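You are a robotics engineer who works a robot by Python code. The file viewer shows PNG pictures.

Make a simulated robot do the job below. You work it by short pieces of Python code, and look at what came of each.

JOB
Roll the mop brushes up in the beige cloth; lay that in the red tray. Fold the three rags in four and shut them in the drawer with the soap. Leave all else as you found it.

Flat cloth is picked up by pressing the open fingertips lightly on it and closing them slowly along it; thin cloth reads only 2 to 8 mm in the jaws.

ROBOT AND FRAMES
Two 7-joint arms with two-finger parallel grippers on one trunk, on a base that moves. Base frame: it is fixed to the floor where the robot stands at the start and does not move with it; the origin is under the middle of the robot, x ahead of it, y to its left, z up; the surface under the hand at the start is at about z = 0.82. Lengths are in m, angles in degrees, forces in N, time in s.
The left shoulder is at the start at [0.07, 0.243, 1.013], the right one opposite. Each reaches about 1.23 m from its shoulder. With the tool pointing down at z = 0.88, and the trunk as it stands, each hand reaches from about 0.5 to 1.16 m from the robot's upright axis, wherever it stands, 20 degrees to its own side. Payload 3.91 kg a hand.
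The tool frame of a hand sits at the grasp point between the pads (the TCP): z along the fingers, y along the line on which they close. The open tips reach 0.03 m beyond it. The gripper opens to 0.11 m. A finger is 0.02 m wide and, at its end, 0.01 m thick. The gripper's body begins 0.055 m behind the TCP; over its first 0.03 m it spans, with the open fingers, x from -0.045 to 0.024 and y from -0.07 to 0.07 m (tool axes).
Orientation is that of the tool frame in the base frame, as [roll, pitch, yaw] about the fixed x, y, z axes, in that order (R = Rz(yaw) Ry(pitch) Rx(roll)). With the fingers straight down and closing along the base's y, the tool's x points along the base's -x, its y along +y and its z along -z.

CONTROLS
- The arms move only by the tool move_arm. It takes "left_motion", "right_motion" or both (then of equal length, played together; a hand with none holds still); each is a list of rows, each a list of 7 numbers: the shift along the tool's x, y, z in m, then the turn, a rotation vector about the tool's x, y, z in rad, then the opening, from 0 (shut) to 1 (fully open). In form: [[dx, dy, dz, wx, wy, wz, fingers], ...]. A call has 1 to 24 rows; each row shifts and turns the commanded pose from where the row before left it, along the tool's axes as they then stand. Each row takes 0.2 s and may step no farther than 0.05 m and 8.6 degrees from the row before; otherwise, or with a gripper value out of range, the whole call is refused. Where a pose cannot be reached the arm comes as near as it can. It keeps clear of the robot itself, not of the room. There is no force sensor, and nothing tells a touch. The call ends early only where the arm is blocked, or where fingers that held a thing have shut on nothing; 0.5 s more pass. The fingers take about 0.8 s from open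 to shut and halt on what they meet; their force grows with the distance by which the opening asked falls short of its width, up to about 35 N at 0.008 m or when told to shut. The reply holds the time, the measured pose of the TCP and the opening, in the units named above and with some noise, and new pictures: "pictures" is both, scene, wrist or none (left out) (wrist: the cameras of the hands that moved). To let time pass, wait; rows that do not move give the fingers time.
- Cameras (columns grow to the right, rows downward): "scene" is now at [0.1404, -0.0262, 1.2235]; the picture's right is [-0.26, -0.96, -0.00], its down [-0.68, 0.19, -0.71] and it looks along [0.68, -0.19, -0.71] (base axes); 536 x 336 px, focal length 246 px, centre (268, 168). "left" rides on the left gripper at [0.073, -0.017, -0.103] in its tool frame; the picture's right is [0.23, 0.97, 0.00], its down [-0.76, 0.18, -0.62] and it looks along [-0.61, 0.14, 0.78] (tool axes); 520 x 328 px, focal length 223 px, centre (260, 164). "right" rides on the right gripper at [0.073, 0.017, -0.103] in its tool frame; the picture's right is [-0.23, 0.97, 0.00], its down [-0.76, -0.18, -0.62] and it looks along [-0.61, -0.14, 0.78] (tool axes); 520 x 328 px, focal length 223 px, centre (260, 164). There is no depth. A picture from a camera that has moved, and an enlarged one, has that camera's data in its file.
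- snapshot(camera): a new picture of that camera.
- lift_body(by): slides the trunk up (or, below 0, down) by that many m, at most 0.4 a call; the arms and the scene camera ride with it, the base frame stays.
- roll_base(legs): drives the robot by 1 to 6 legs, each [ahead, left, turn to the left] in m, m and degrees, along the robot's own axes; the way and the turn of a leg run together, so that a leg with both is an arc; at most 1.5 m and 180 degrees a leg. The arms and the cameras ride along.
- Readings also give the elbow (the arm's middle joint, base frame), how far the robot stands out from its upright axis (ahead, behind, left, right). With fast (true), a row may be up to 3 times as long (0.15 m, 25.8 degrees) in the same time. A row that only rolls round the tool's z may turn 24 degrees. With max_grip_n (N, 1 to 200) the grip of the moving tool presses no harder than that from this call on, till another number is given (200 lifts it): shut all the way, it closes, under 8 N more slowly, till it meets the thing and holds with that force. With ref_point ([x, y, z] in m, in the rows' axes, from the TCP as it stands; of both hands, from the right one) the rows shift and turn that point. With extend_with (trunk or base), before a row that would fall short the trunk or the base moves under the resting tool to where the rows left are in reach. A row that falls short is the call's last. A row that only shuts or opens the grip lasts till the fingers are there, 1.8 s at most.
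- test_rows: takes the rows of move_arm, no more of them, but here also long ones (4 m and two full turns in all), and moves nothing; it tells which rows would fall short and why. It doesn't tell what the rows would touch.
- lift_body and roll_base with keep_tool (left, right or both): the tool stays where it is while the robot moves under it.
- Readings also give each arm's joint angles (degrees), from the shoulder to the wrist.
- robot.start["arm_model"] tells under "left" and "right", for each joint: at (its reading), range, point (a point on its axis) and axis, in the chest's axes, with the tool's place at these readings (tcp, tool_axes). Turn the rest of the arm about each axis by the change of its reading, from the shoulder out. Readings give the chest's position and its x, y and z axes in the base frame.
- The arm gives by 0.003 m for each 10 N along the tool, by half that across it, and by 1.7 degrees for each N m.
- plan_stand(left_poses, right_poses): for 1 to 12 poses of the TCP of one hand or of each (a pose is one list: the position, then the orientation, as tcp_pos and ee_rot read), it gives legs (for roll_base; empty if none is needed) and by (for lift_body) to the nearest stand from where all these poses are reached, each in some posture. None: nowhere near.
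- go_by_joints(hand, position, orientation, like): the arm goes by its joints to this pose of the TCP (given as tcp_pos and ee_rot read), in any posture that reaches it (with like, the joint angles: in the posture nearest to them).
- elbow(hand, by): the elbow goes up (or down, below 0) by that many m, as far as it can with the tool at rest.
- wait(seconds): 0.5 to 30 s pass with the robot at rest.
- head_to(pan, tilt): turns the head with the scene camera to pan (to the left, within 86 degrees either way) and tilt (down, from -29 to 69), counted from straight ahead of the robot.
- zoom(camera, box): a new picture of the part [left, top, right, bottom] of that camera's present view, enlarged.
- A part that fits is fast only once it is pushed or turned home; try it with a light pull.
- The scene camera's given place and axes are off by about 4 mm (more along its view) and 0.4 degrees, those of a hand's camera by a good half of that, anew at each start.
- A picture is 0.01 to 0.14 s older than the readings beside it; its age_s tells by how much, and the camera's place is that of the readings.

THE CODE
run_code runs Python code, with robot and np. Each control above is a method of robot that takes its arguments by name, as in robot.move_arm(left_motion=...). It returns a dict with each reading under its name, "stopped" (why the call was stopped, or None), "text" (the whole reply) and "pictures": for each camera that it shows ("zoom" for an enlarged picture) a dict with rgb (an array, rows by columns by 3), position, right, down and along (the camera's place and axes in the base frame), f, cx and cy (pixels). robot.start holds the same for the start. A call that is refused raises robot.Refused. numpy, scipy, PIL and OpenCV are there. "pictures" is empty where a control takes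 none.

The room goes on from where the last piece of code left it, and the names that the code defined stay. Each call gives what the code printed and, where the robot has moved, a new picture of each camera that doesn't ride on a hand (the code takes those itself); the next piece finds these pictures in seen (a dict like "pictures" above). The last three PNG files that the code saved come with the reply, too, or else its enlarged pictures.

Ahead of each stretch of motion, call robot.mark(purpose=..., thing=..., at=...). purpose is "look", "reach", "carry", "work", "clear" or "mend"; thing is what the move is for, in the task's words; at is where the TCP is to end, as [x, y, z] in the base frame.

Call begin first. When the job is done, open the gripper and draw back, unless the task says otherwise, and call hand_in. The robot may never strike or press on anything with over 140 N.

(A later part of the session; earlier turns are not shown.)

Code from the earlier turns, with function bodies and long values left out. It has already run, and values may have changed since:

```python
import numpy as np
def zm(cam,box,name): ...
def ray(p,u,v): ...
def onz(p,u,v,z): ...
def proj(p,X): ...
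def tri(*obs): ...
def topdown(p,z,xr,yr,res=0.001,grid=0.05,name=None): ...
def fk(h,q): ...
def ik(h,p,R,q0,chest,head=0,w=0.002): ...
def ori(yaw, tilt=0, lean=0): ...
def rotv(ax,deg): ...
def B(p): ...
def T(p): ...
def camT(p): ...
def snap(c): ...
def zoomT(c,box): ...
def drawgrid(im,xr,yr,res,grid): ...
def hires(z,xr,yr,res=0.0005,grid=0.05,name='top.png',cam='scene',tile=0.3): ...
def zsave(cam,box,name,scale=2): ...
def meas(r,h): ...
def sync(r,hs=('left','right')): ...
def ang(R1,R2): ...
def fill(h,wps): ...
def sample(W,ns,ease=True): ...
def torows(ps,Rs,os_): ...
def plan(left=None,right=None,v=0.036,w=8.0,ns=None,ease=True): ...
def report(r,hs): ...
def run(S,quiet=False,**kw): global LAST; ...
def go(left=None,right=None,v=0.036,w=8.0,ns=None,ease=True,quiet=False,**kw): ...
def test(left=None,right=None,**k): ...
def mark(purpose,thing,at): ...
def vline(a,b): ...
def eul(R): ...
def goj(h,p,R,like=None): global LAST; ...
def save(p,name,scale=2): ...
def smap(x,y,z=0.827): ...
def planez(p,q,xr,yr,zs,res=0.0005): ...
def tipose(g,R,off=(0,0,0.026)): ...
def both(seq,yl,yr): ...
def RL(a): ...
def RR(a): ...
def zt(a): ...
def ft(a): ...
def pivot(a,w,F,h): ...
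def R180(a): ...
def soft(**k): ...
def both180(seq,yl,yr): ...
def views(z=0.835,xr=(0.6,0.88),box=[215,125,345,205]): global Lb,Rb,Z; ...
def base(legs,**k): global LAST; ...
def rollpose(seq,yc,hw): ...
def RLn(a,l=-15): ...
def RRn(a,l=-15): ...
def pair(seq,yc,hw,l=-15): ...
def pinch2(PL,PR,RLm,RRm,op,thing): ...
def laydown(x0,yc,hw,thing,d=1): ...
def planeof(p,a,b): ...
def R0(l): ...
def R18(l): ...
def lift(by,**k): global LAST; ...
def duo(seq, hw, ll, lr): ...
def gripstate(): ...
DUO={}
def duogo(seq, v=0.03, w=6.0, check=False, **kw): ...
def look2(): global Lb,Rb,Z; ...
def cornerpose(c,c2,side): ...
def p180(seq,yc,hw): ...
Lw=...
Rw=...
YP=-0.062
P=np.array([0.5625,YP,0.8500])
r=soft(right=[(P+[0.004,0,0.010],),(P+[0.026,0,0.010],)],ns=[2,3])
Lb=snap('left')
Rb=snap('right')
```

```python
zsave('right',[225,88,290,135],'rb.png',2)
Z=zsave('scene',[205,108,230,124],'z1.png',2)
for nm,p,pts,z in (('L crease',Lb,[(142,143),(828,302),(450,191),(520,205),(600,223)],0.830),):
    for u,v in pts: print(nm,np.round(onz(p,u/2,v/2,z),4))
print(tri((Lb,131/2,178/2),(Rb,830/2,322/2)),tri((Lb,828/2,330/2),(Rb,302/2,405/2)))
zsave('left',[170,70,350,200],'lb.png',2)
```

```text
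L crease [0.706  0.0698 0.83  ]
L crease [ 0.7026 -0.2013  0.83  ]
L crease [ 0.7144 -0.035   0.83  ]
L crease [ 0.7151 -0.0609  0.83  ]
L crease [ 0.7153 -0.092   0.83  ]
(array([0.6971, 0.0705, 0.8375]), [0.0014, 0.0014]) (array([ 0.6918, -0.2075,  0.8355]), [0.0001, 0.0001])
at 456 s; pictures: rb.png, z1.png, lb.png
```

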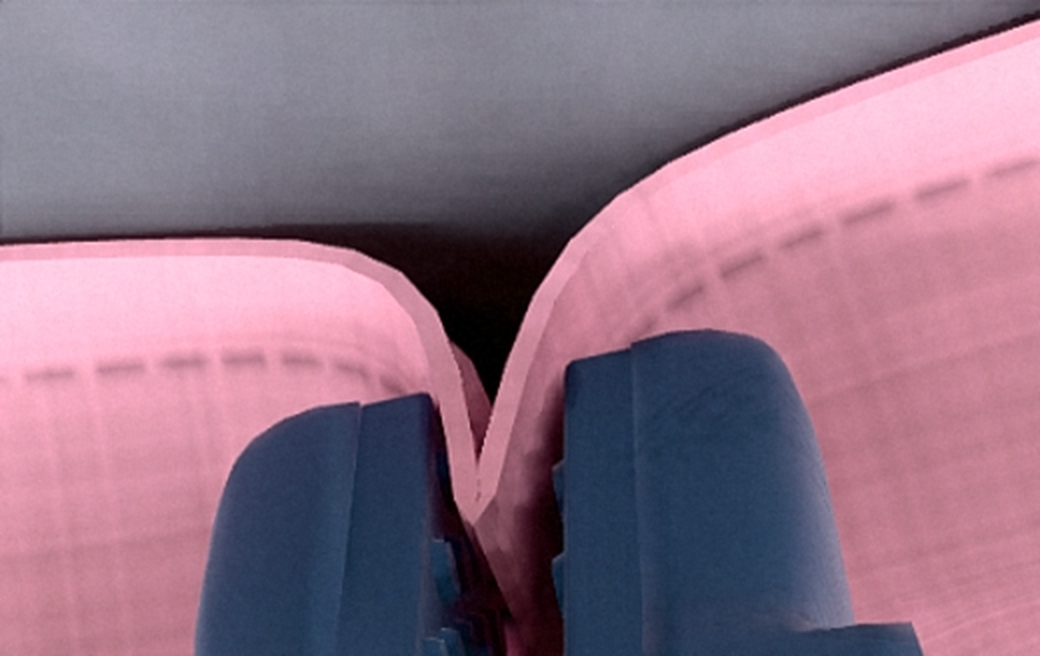

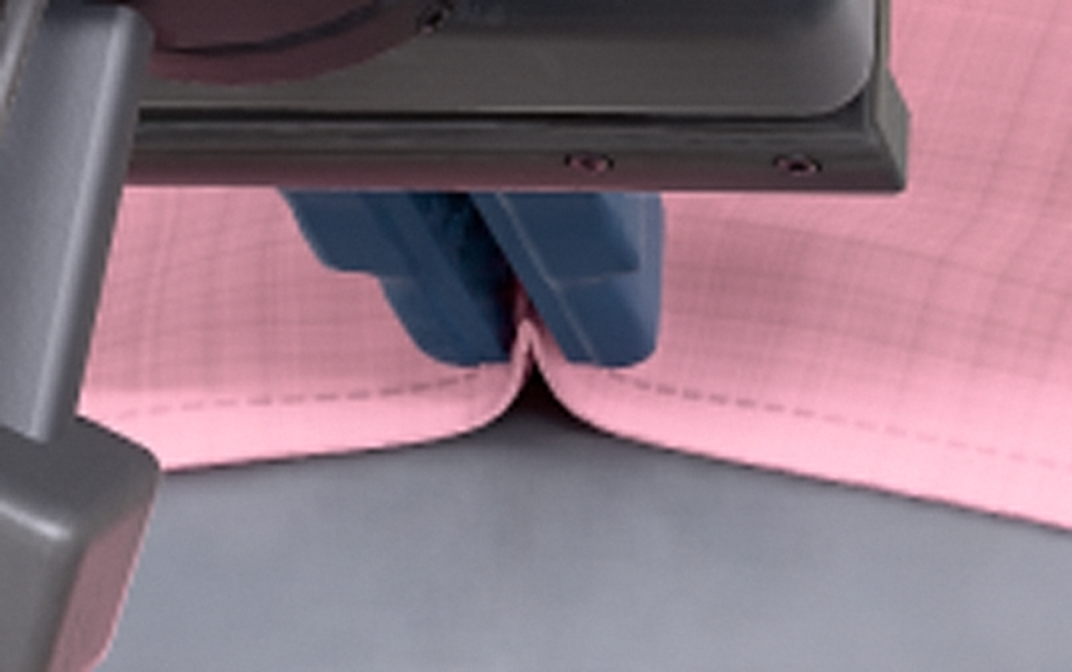

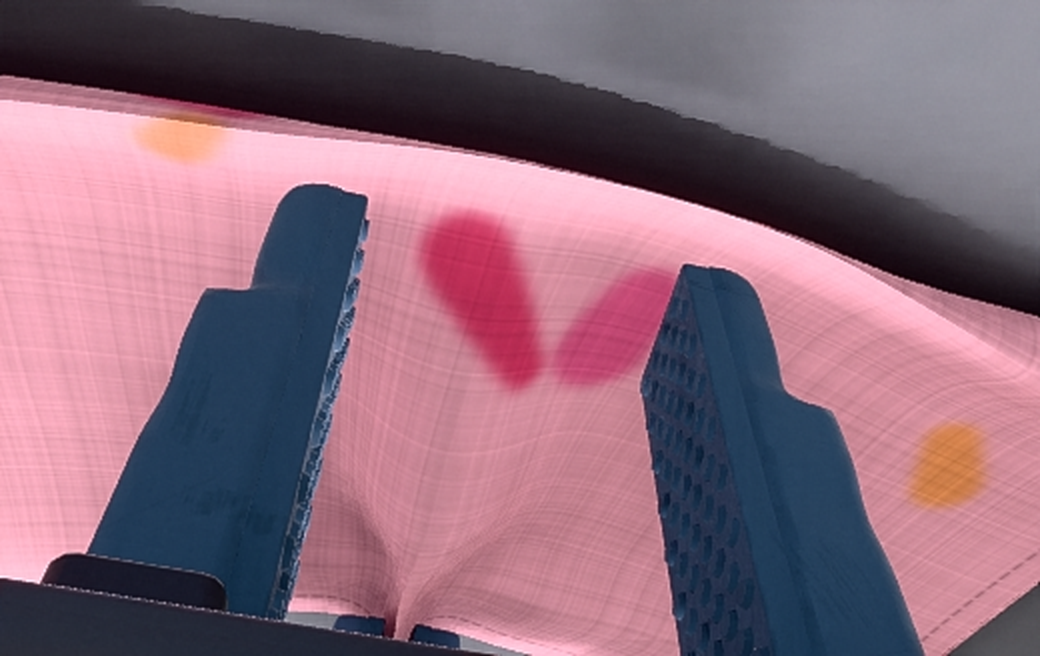

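```python
PL=np.array([0.7195,-0.0635,0.8497])
mark('reach','pink rag',PL)
r=go(left=[(PL+[0.004,0,0.016],R0(-8),0.038),(PL+[0.002,0,0.005],),(PL,)],ns=[2,2,1])
Lb=snap('left');save(Lb,'lb.png');Rb=snap('right');save(Rb,'rb.png')
```

```text
rows 5 t 457.0
left at [ 0.7191 -0.0641  0.851 ] err mm [-0.4 -0.6  1.3] deg 0.2 open 0.0368 q [89, 28, -113, 74, 100, -73, -138] elbow [0.38 0.23 1.24]
at 457 s; pictures: scene, lb.png, rb.png
```

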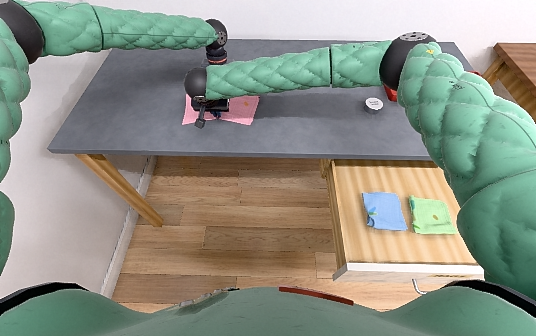

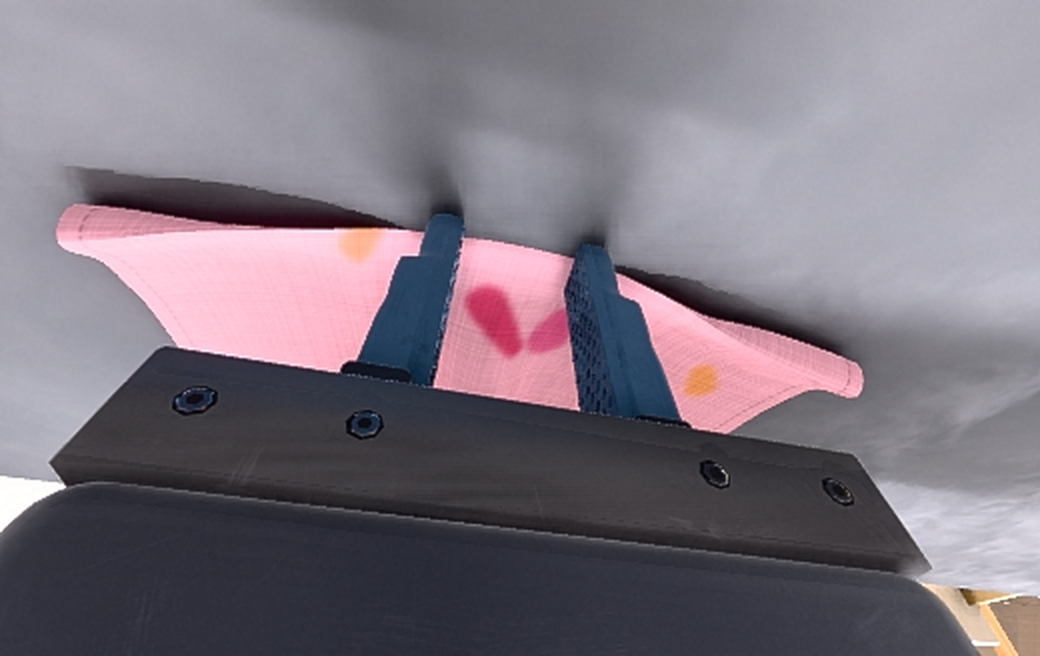

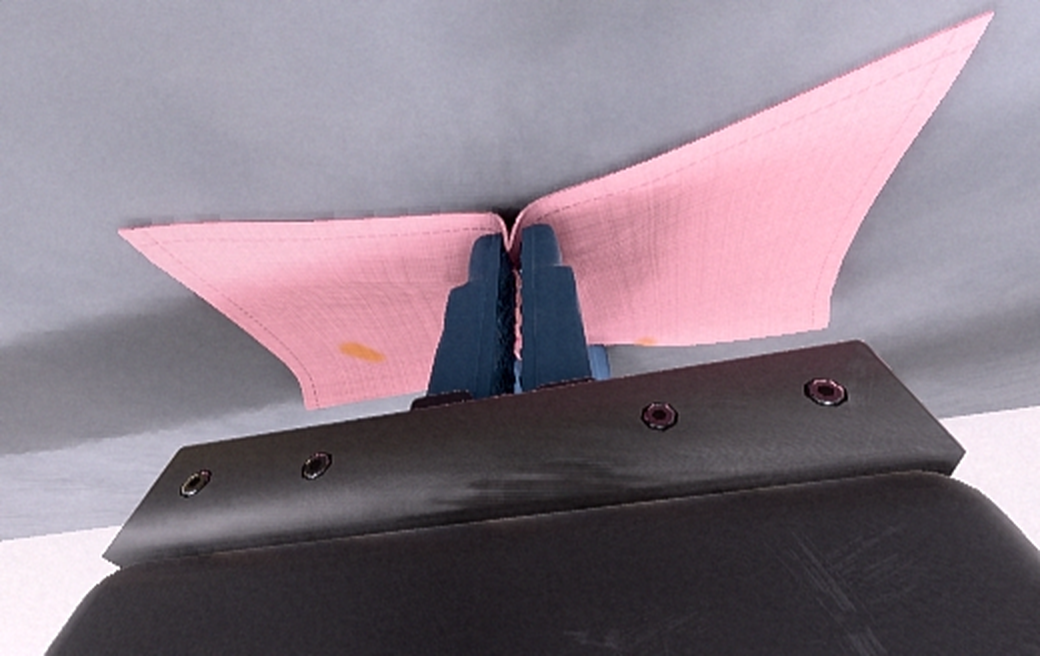

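```python
PL2=PL+[0,0,-0.0008]
mark('work','pink rag',PL2)
r=soft(left=[(PL2,None,0.004),(None,None,0.0)],ns=[7,1],ease=False,max_grip_n=22)
Lb=snap('left');save(Lb,'lb.png');Rb=snap('right');save(Rb,'rb.png')
```

```text
rows 8 t 460.3
left at [ 0.7191 -0.0635  0.8508] err mm [-0.4  0.   1.9] deg 0.3 open 0.0035 q [88, 28, -112, 74, 101, -73, -138] elbow [0.38 0.23 1.24]
at 460 s; pictures: scene, lb.png, rb.png
```

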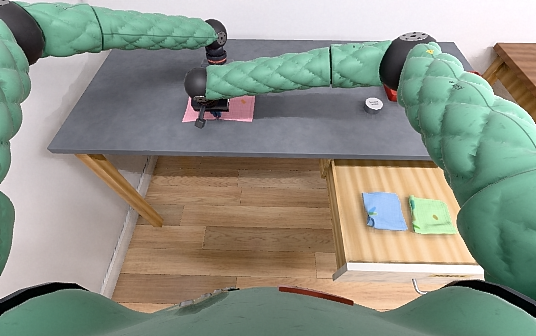

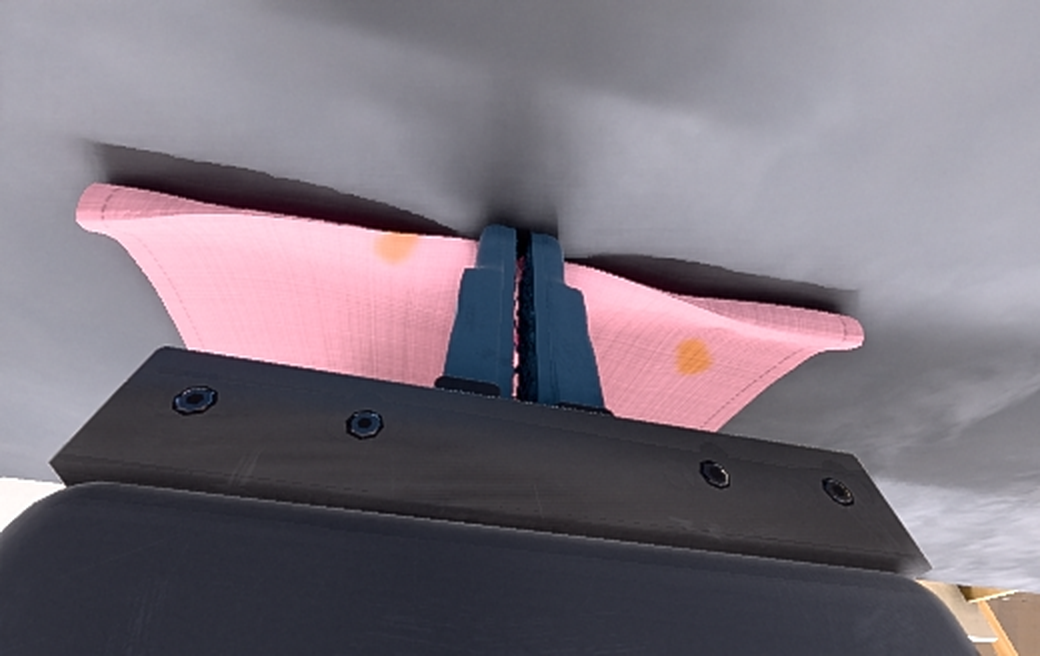

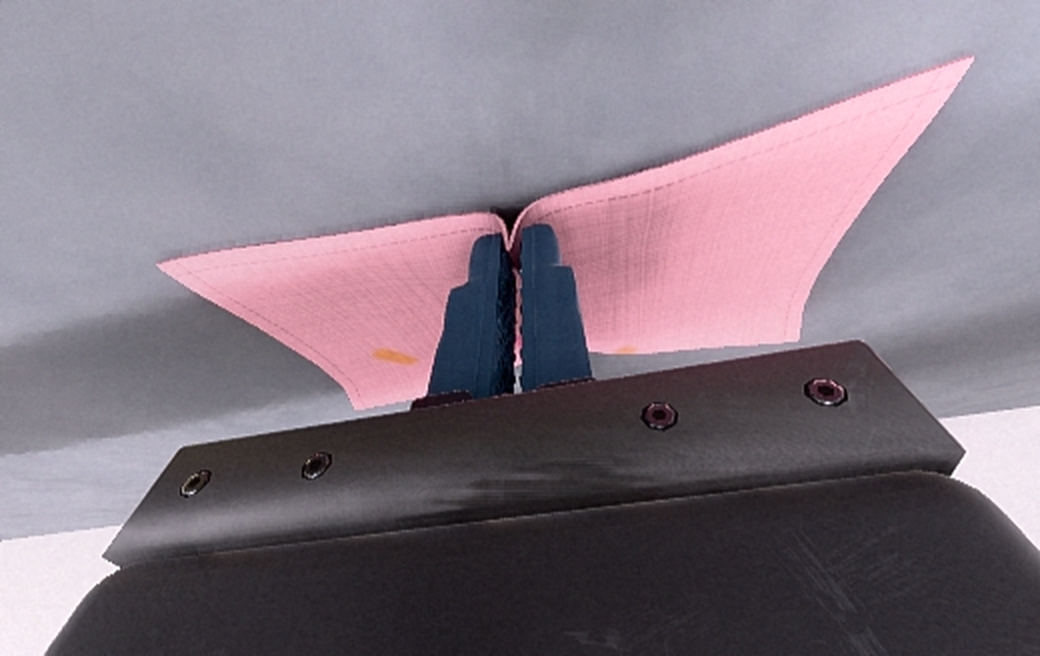

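```python
am=robot.start['arm_model']['right']
print([np.round(np.linalg.norm(np.array(j['point'])-np.array(am['tcp'])),3) for j in am['joints']] if 'joints' in am else am.keys())
c,hw,psi=gripstate();print(c,hw,psi)
DUO['s']=np.r_[c,psi,0,-8,-25,hw]
seqA=[([c[0],c[1],0.90],psi,0,None,hw+0.002),([c[0]-0.02,-0.085,0.995],10,0,(-8,-24),hw+0.003)]
seqB=[([0.53,-0.21,1.01],52,2,(-8,-23)),([0.40,-0.35,0.99],90,6,(-7,-22))]
duogo(seqA+seqB,check=True)
mark('work','pink rag',seqA[-1][0])
r=duogo(seqA,v=[0.018,0.024])
Z=zsave('scene',[140,20,280,140],'z1.png',2)
Lb=snap('left');save(Lb,'lb.png');Rb=snap('right');save(Rb,'rb.png')
```

```text
dict_keys(['at', 'range', 'point', 'axis', 'slides', 'tcp', 'tool_axes'])
[ 0.6577 -0.0628  0.8298] 0.062101824566875324 -0.6953410709383063
22 every row is in reach
rows 9 t 462.7
left at [ 0.7013 -0.0737  1.0214] err mm [-0.6  0.   1.2] deg 0.3 open 0.0035 q [100, 32, -110, 83, 106, -81, -124] elbow [0.35 0.26 1.33]
right at [ 0.5662 -0.0984  1.0189] err mm [-0.5 -0.9 -0.4] deg 0.3 open 0.0048 q [88, 17, -94, 105, 62, -82, 82] elbow [ 0.43 -0.61  1.24]
at 464 s; pictures: scene, z1.png, lb.png, rb.png
```

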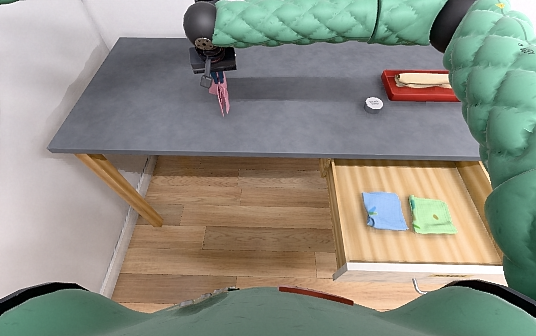

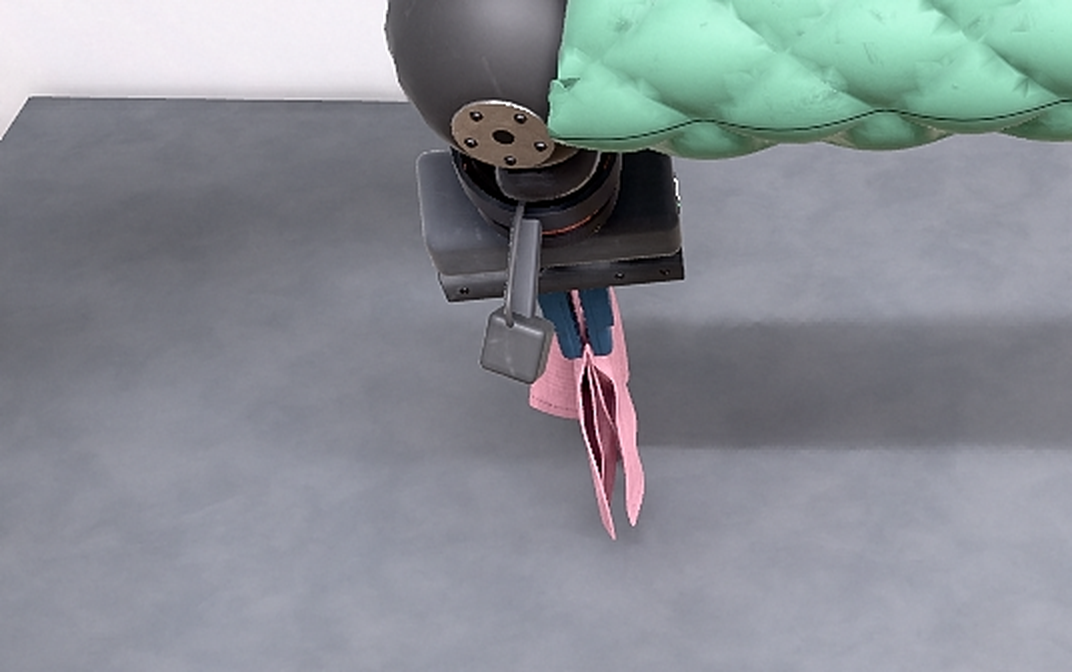

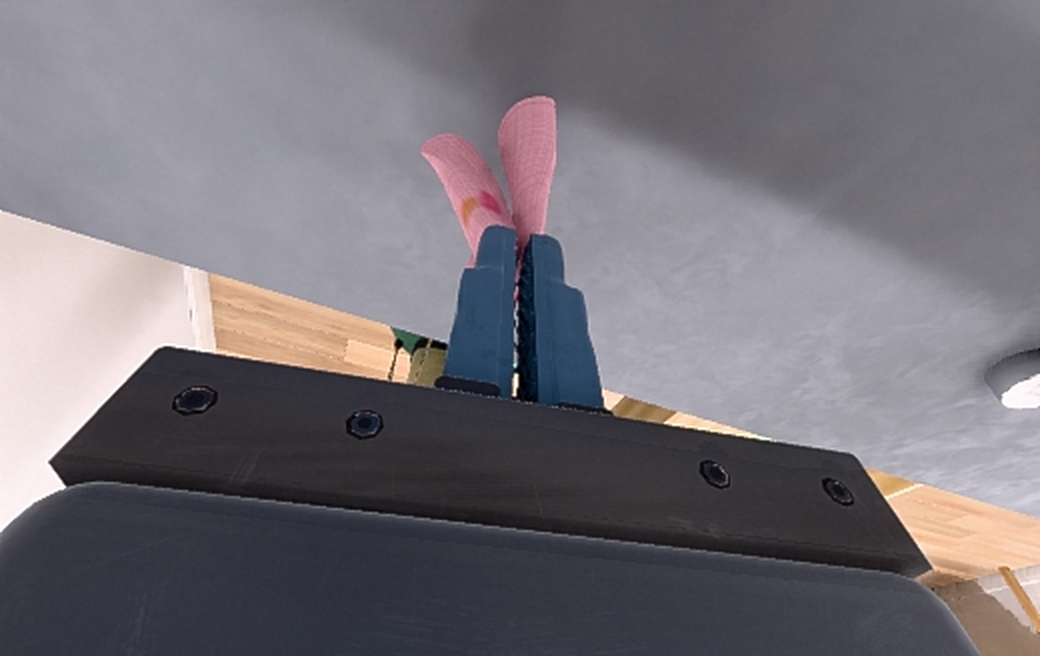

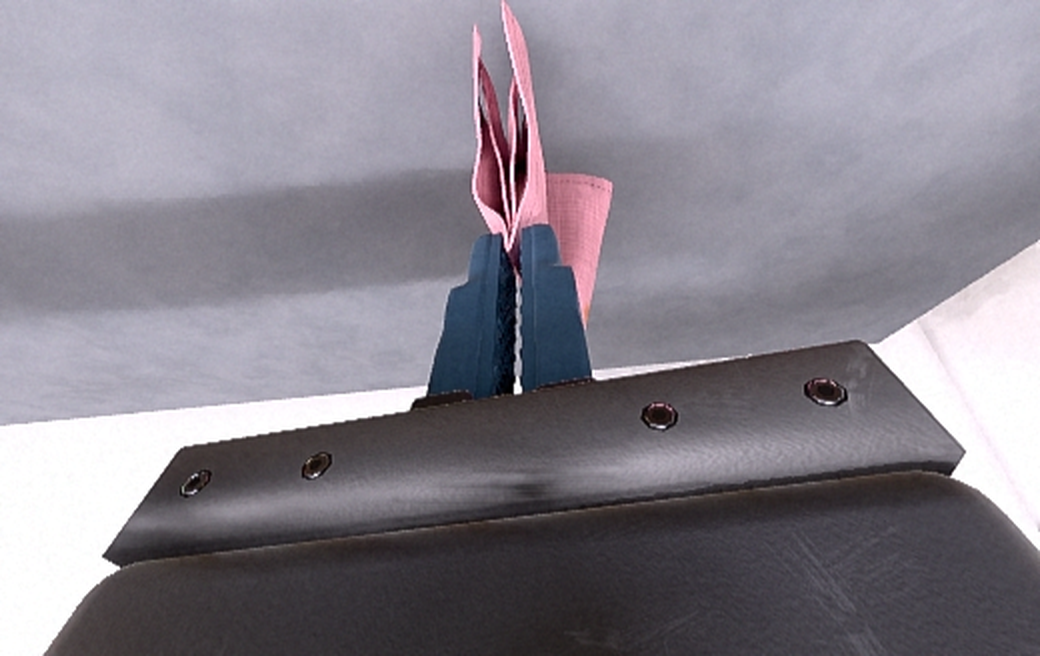

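```python
print(np.round(np.linalg.norm(np.array(am['point'])-np.array(am['tcp']),axis=1),3),am['range'])
mark('carry','pink rag',[0.305,-0.68,0.99])
r=duogo(seqB,v=[0.04,0.04],w=7)
r=base([[-0.088,-0.332,-1.0]])
r=robot.wait(seconds=0.5);LAST=r;sync(r);report(r,{'left':0,'right':0})
print(gripstate())
Z=zsave('scene',[200,100,430,290],'z1.png',2)
Lb=snap('left');save(Lb,'lb.png');Rb=snap('right');save(Rb,'rb.png')
```

```text
[0.68  0.625 0.541 0.485 0.343 0.19  0.135] [[-66.0, 170.0], [-23.0, 147.0], [-147.0, 147.0], [2.0, 144.0], [-164.0, 164.0], [-115.0, 115.0], [-172.0, 172.0]]
rows 13 t 467.8
left at [ 0.4018 -0.2874  1.0161] err mm [-0.8 -2.1  1. ] deg 0.2 open 0.0034 q [107, 25, -115, 120, 102, -60, -3] elbow [0.37 0.2  1.4 ]
right at [ 0.4011 -0.4221  1.014 ] err mm [-1.5 -0.9 -0.4] deg 0.3 open 0.0045 q [87, 61, -95, 129, 97, -66, -22] elbow [ 0.2  -0.94  1.25]
None [-0.2256, -0.5927, 3.8] [-0.2624 -0.5774  0.    ] [0.67, 0.27, 0.52, 0.78]
left at [ 0.317  -0.6233  1.0162] err mm [0. 0. 0.] deg 0.0 open 0.0034 q [107, 25, -115, 120, 102, -60, -3] elbow [ 0.29 -0.14  1.4 ]
right at [ 0.314  -0.7578  1.0143] err mm [0. 0. 0.] deg 0.0 open 0.0045 q [87, 61, -95, 129, 97, -66, -22] elbow [ 0.1  -1.28  1.25]
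(array([ 0.313 , -0.6873,  0.9905]), np.float64(0.06443588221451672), np.float64(88.84199148958709))
at 472 s; pictures: scene, z1.png, lb.png, rb.png
```

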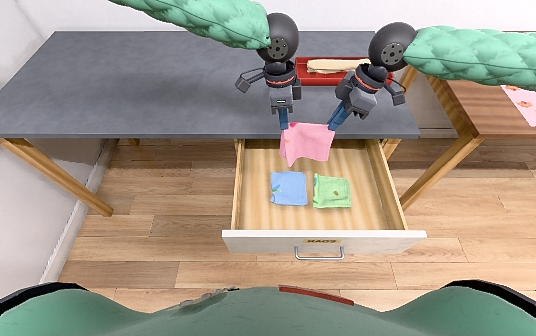

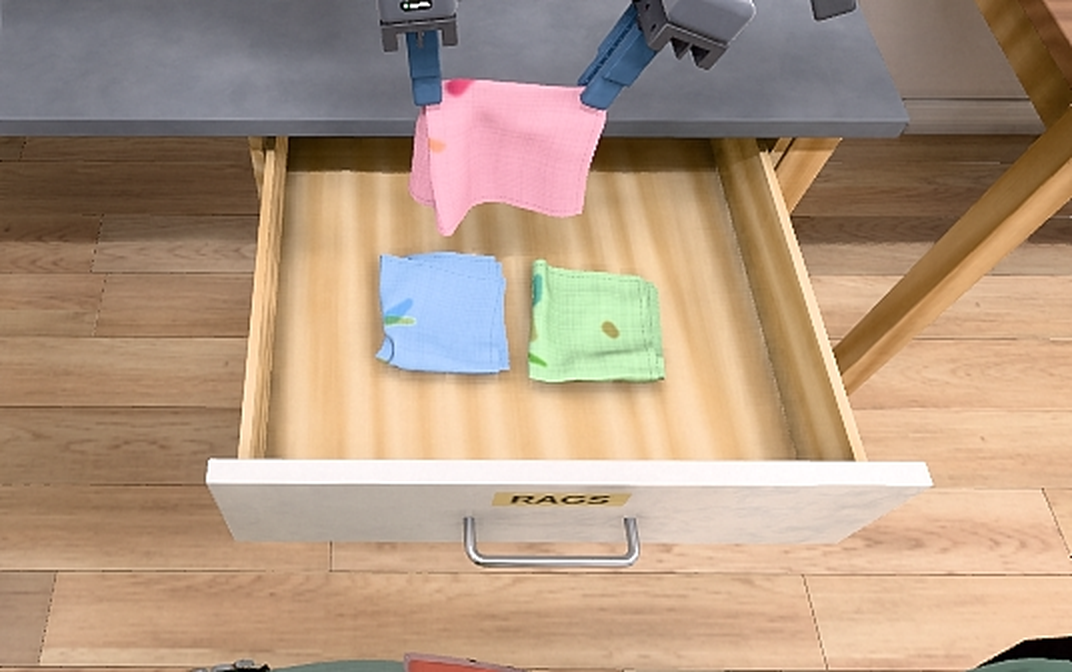

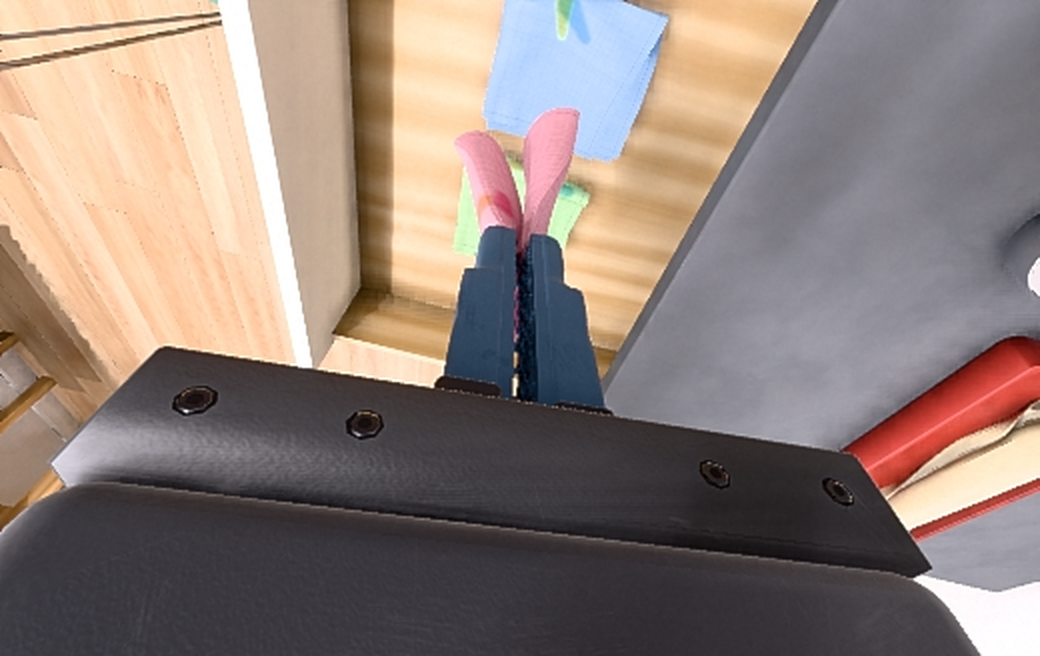

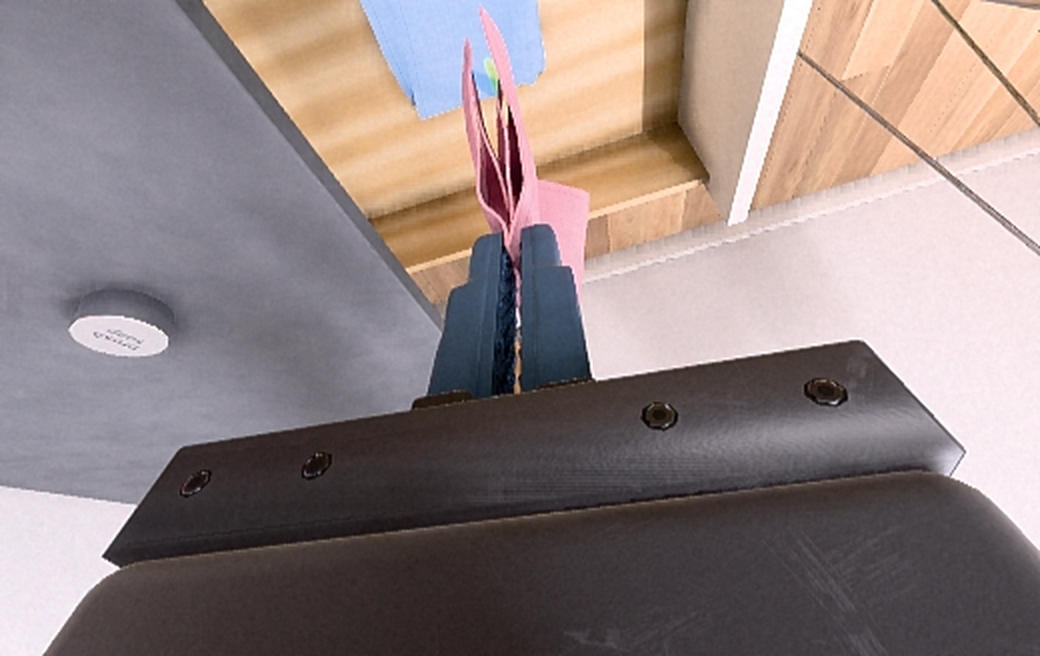

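```python
print('panel top inner',onz(Z,400/2,459/2,0.775),onz(Z,700/2,461/2,0.775),'L',onz(Lb,283/2,200/2,0.775),'R',onz(Rb,790/2,60/2,0.775))
print('panel foot L',onz(Lb,352/2,100/2,0.632),onz(Lb,358/2,280/2,0.632),'R',onz(Rb,682/2,60/2,0.632))
print('blue near',onz(Z,400/2,371/2,0.638),onz(Z,505/2,373/2,0.638),'green near',onz(Z,535/2,380/2,0.638),onz(Z,662/2,380/2,0.638))
print('flare',tri((Lb,456/2,143/2),(Rb,587/2,192/2)),tri((Z,581/2,213/2),(Rb,483/2,5/2)))
c,hw,psi=gripstate()
DUO['s']=np.r_[c,psi,6,-7,-22,0.0651]
YD=-0.682
s1=[([0.225,YD,0.905],90,10),([0.185,YD,0.83],90,18),([0.145,YD,0.780],90,28)]
s2=[([0.165,YD,0.757],90,33),([0.20,YD,0.739],90,34),([0.232,YD,0.713],90,33),([0.257,YD,0.679],90,31),([0.272,YD,0.660],90,30)]
duogo(s1+s2,check=True)
```

```text
panel top inner [ 0.1168 -0.6039  0.775 ] [ 0.1156 -0.8467  0.775 ] L [ 0.0993 -0.7826  0.775 ] R [ 0.0855 -0.6202  0.775 ]
panel foot L [ 0.1061 -0.7392  0.632 ] [ 0.1013 -0.9909  0.632 ] R [ 0.1099 -0.551   0.632 ]
blue near [ 0.2588 -0.6099  0.638 ] [ 0.2567 -0.7181  0.638 ] green near [ 0.2489 -0.7482  0.638 ] [ 0.2491 -0.8784  0.638 ]
flare (array([ 0.2666, -0.6475,  0.8694]), [0.0012, 0.0012]) (array([ 0.302 , -0.7613,  0.8549]), [0.0032, 0.0032])
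20 every row is in reach
at 472 s; pictures: scene
```

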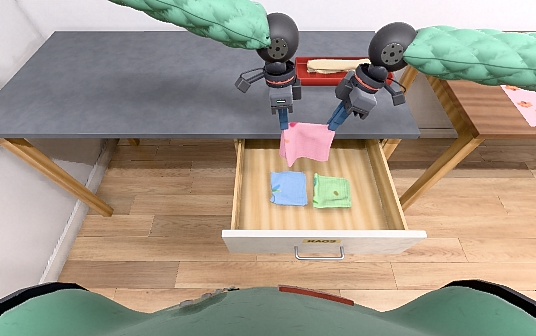

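```python
mark('carry','pink rag',s2[-1][0])
r=duogo(s1,v=[0.03,0.028,0.018])
Z=zsave('scene',[230,130,400,260],'z1.png',2)
Lb=snap('left');save(Lb,'lb.png');Rb=snap('right');save(Rb,'rb.png')
```

```text
rows 13 t 475.7
left at [ 0.1569 -0.6164  0.8014] err mm [ 0.1  1.  -0.9] deg 0.2 open 0.0034 q [87, 22, -124, 121, 99, -51, 0] elbow [ 0.32 -0.16  1.22]
right at [ 0.1561 -0.7529  0.8016] err mm [-0.4  0.3 -0. ] deg 0.3 open 0.0043 q [69, 59, -107, 129, 94, -58, -24] elbow [ 0.09 -1.27  1.15]
at 477 s; pictures: scene, z1.png, lb.png, rb.png
```

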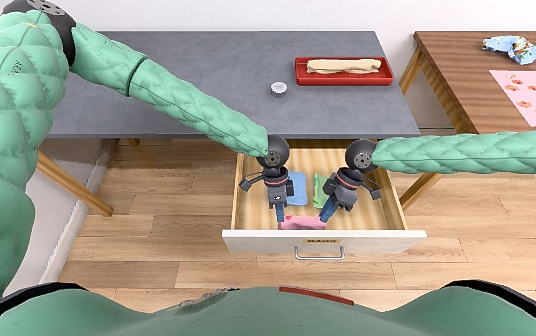

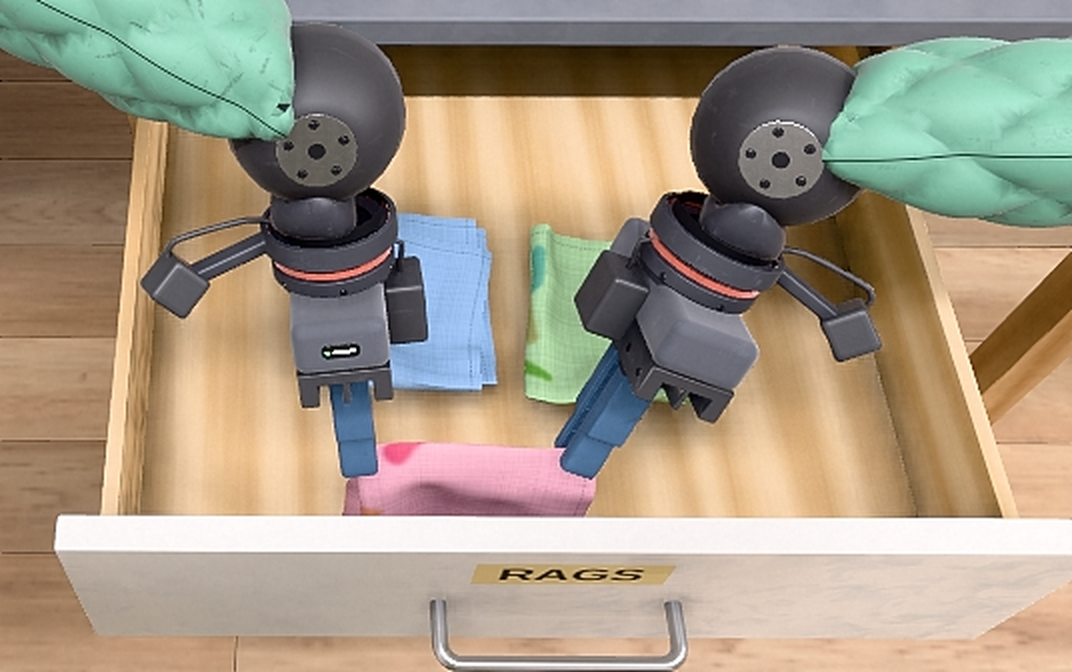

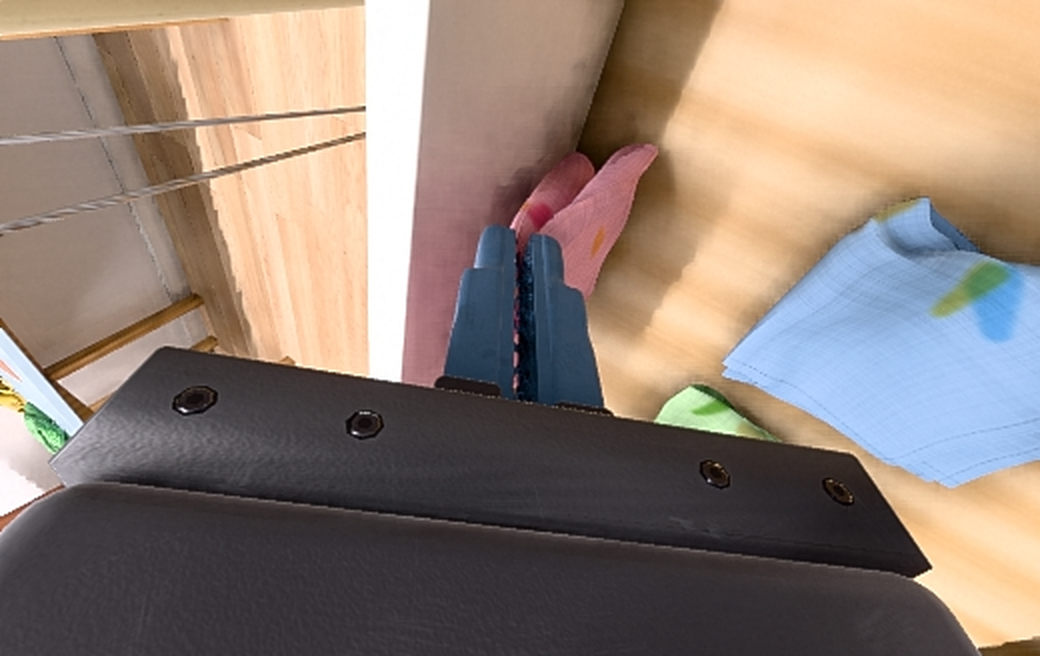

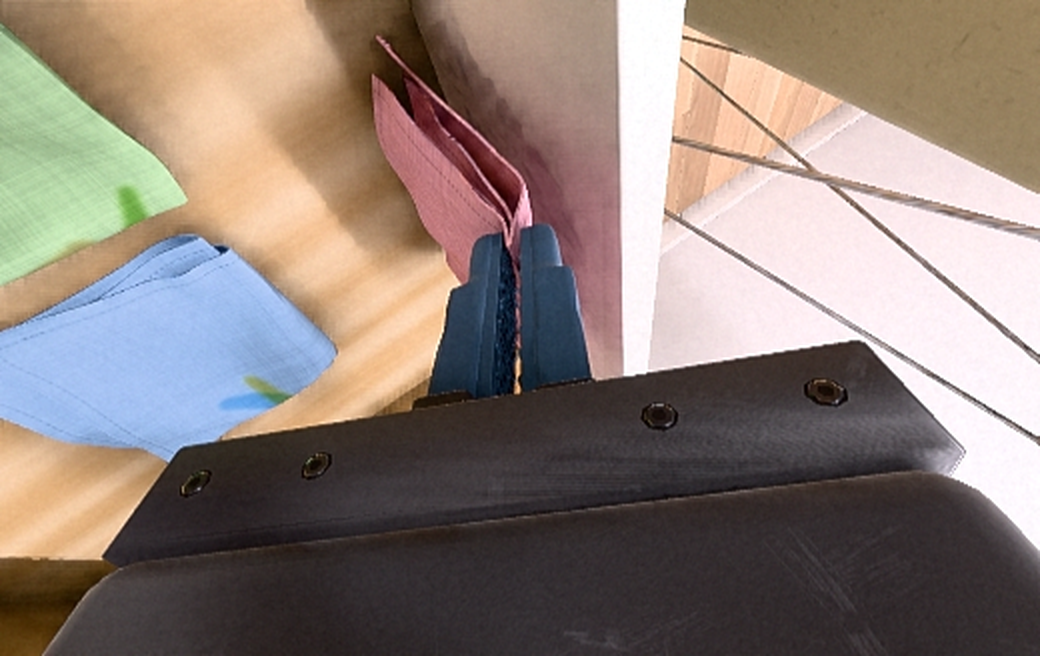

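```python
s2=[([0.148,YD,0.766],90,31),([0.172,YD,0.751],90,33),([0.203,YD,0.734],90,34)]
s3=[([0.230,YD,0.708],90,33),([0.252,YD,0.678],90,31),([0.264,YD,0.658],90,30)]
r=duogo(s2,v=[0.012,0.014,0.016])
Z=zsave('scene',[230,130,400,260],'z1.png',2)
Lb=snap('left');save(Lb,'lb.png');Rb=snap('right');save(Rb,'rb.png')
```

```text
rows 8 t 478.9
left at [ 0.2175 -0.6162  0.7542] err mm [ 0.4  1.2 -0.7] deg 0.2 open 0.0034 q [82, 22, -122, 109, 109, -56, -15] elbow [ 0.31 -0.16  1.17]
right at [ 0.2161 -0.7529  0.7545] err mm [-0.6  0.4  0.2] deg 0.3 open 0.0043 q [68, 54, -106, 116, 104, -61, -32] elbow [ 0.13 -1.24  1.12]
at 479 s; pictures: scene, z1.png, lb.png, rb.png
```

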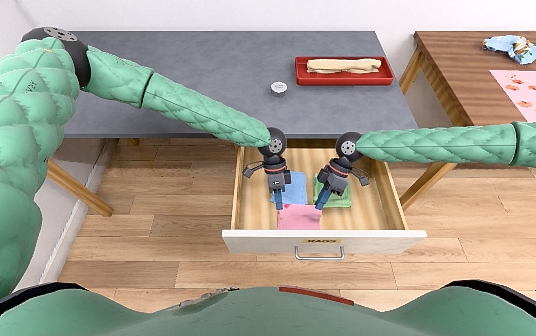

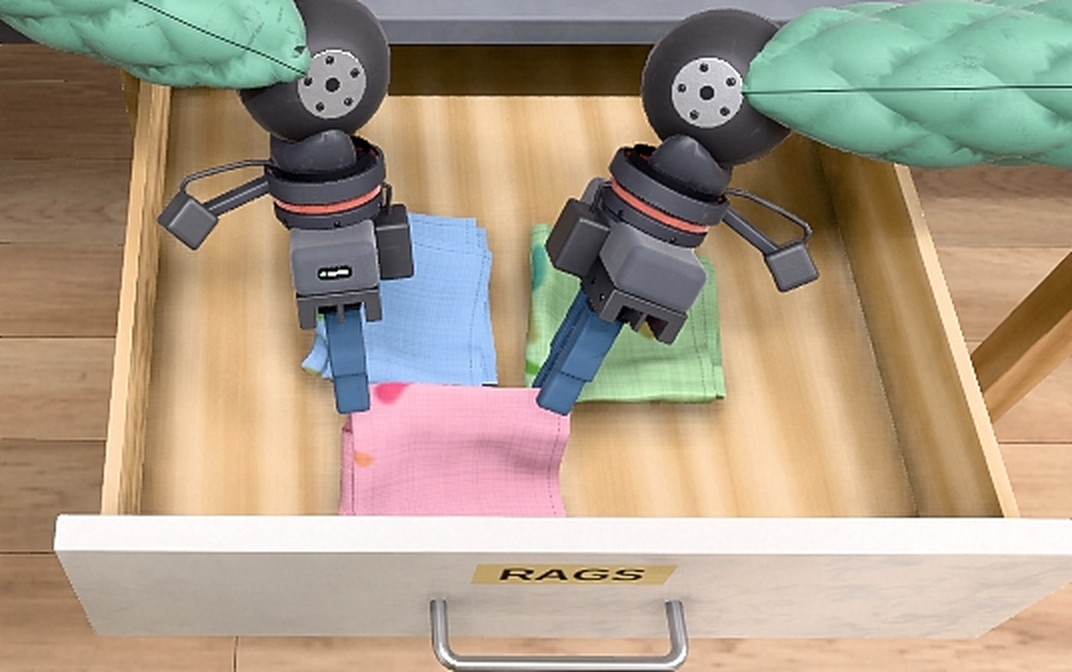

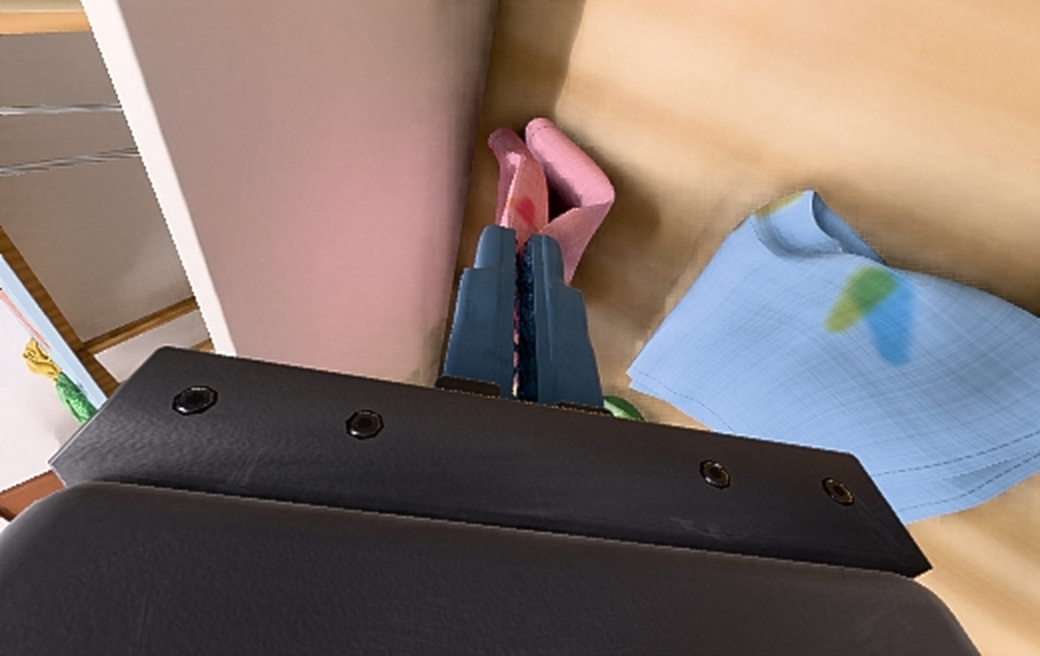

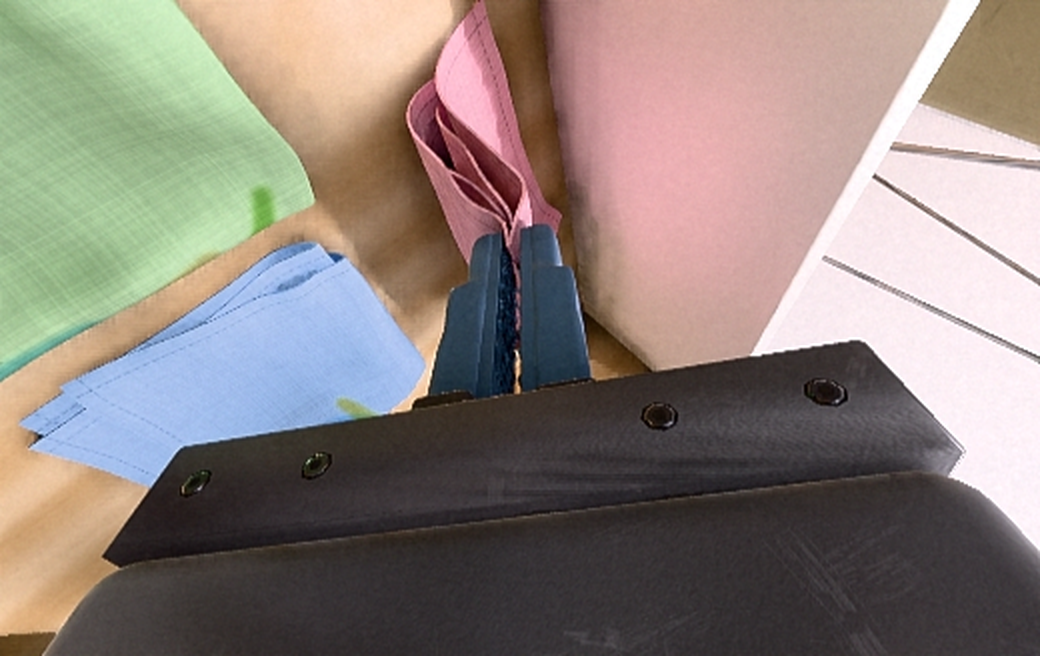

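```python
print('top crease corner',onz(Lb,492/2,136/2,0.645),'bottom crease corner',onz(Lb,533/2,121/2,0.640),'open corner',onz(Rb,483/2,1/2,0.637))
print(tri((Lb,490/2,140/2),(Rb,560/2,218/2)))
```

```text
top crease corner [ 0.124  -0.6294  0.645 ] bottom crease corner [ 0.1429 -0.6146  0.64  ] open corner [ 0.138  -0.7686  0.637 ]
(array([ 0.1244, -0.6318,  0.6444]), [0.0014, 0.0014])
at 479 s; pictures: none, as the robot has not moved
```

```python
s3=[([0.235,YD,0.710],90,33),([0.261,YD,0.680],90,31),([0.277,YD,0.660],90,30)]
r=duogo(s3,v=[0.018,0.018,0.012])
Z=zsave('scene',[230,130,400,260],'z1.png',2)
Lb=snap('left');save(Lb,'lb.png');Rb=snap('right');save(Rb,'rb.png')
```

```text
rows 9 t 481.3
left at [ 0.2897 -0.6171  0.6805] err mm [ 0.1  0.2 -1.4] deg 0.3 open 0.0034 q [78, 19, -122, 97, 108, -57, -23] elbow [ 0.31 -0.19  1.14]
right at [ 0.2884 -0.7531  0.6807] err mm [-0.9  0.1 -0.5] deg 0.4 open 0.0043 q [64, 48, -105, 104, 104, -60, -40] elbow [ 0.15 -1.2   1.09]
at 481 s; pictures: scene, z1.png, lb.png, rb.png
```

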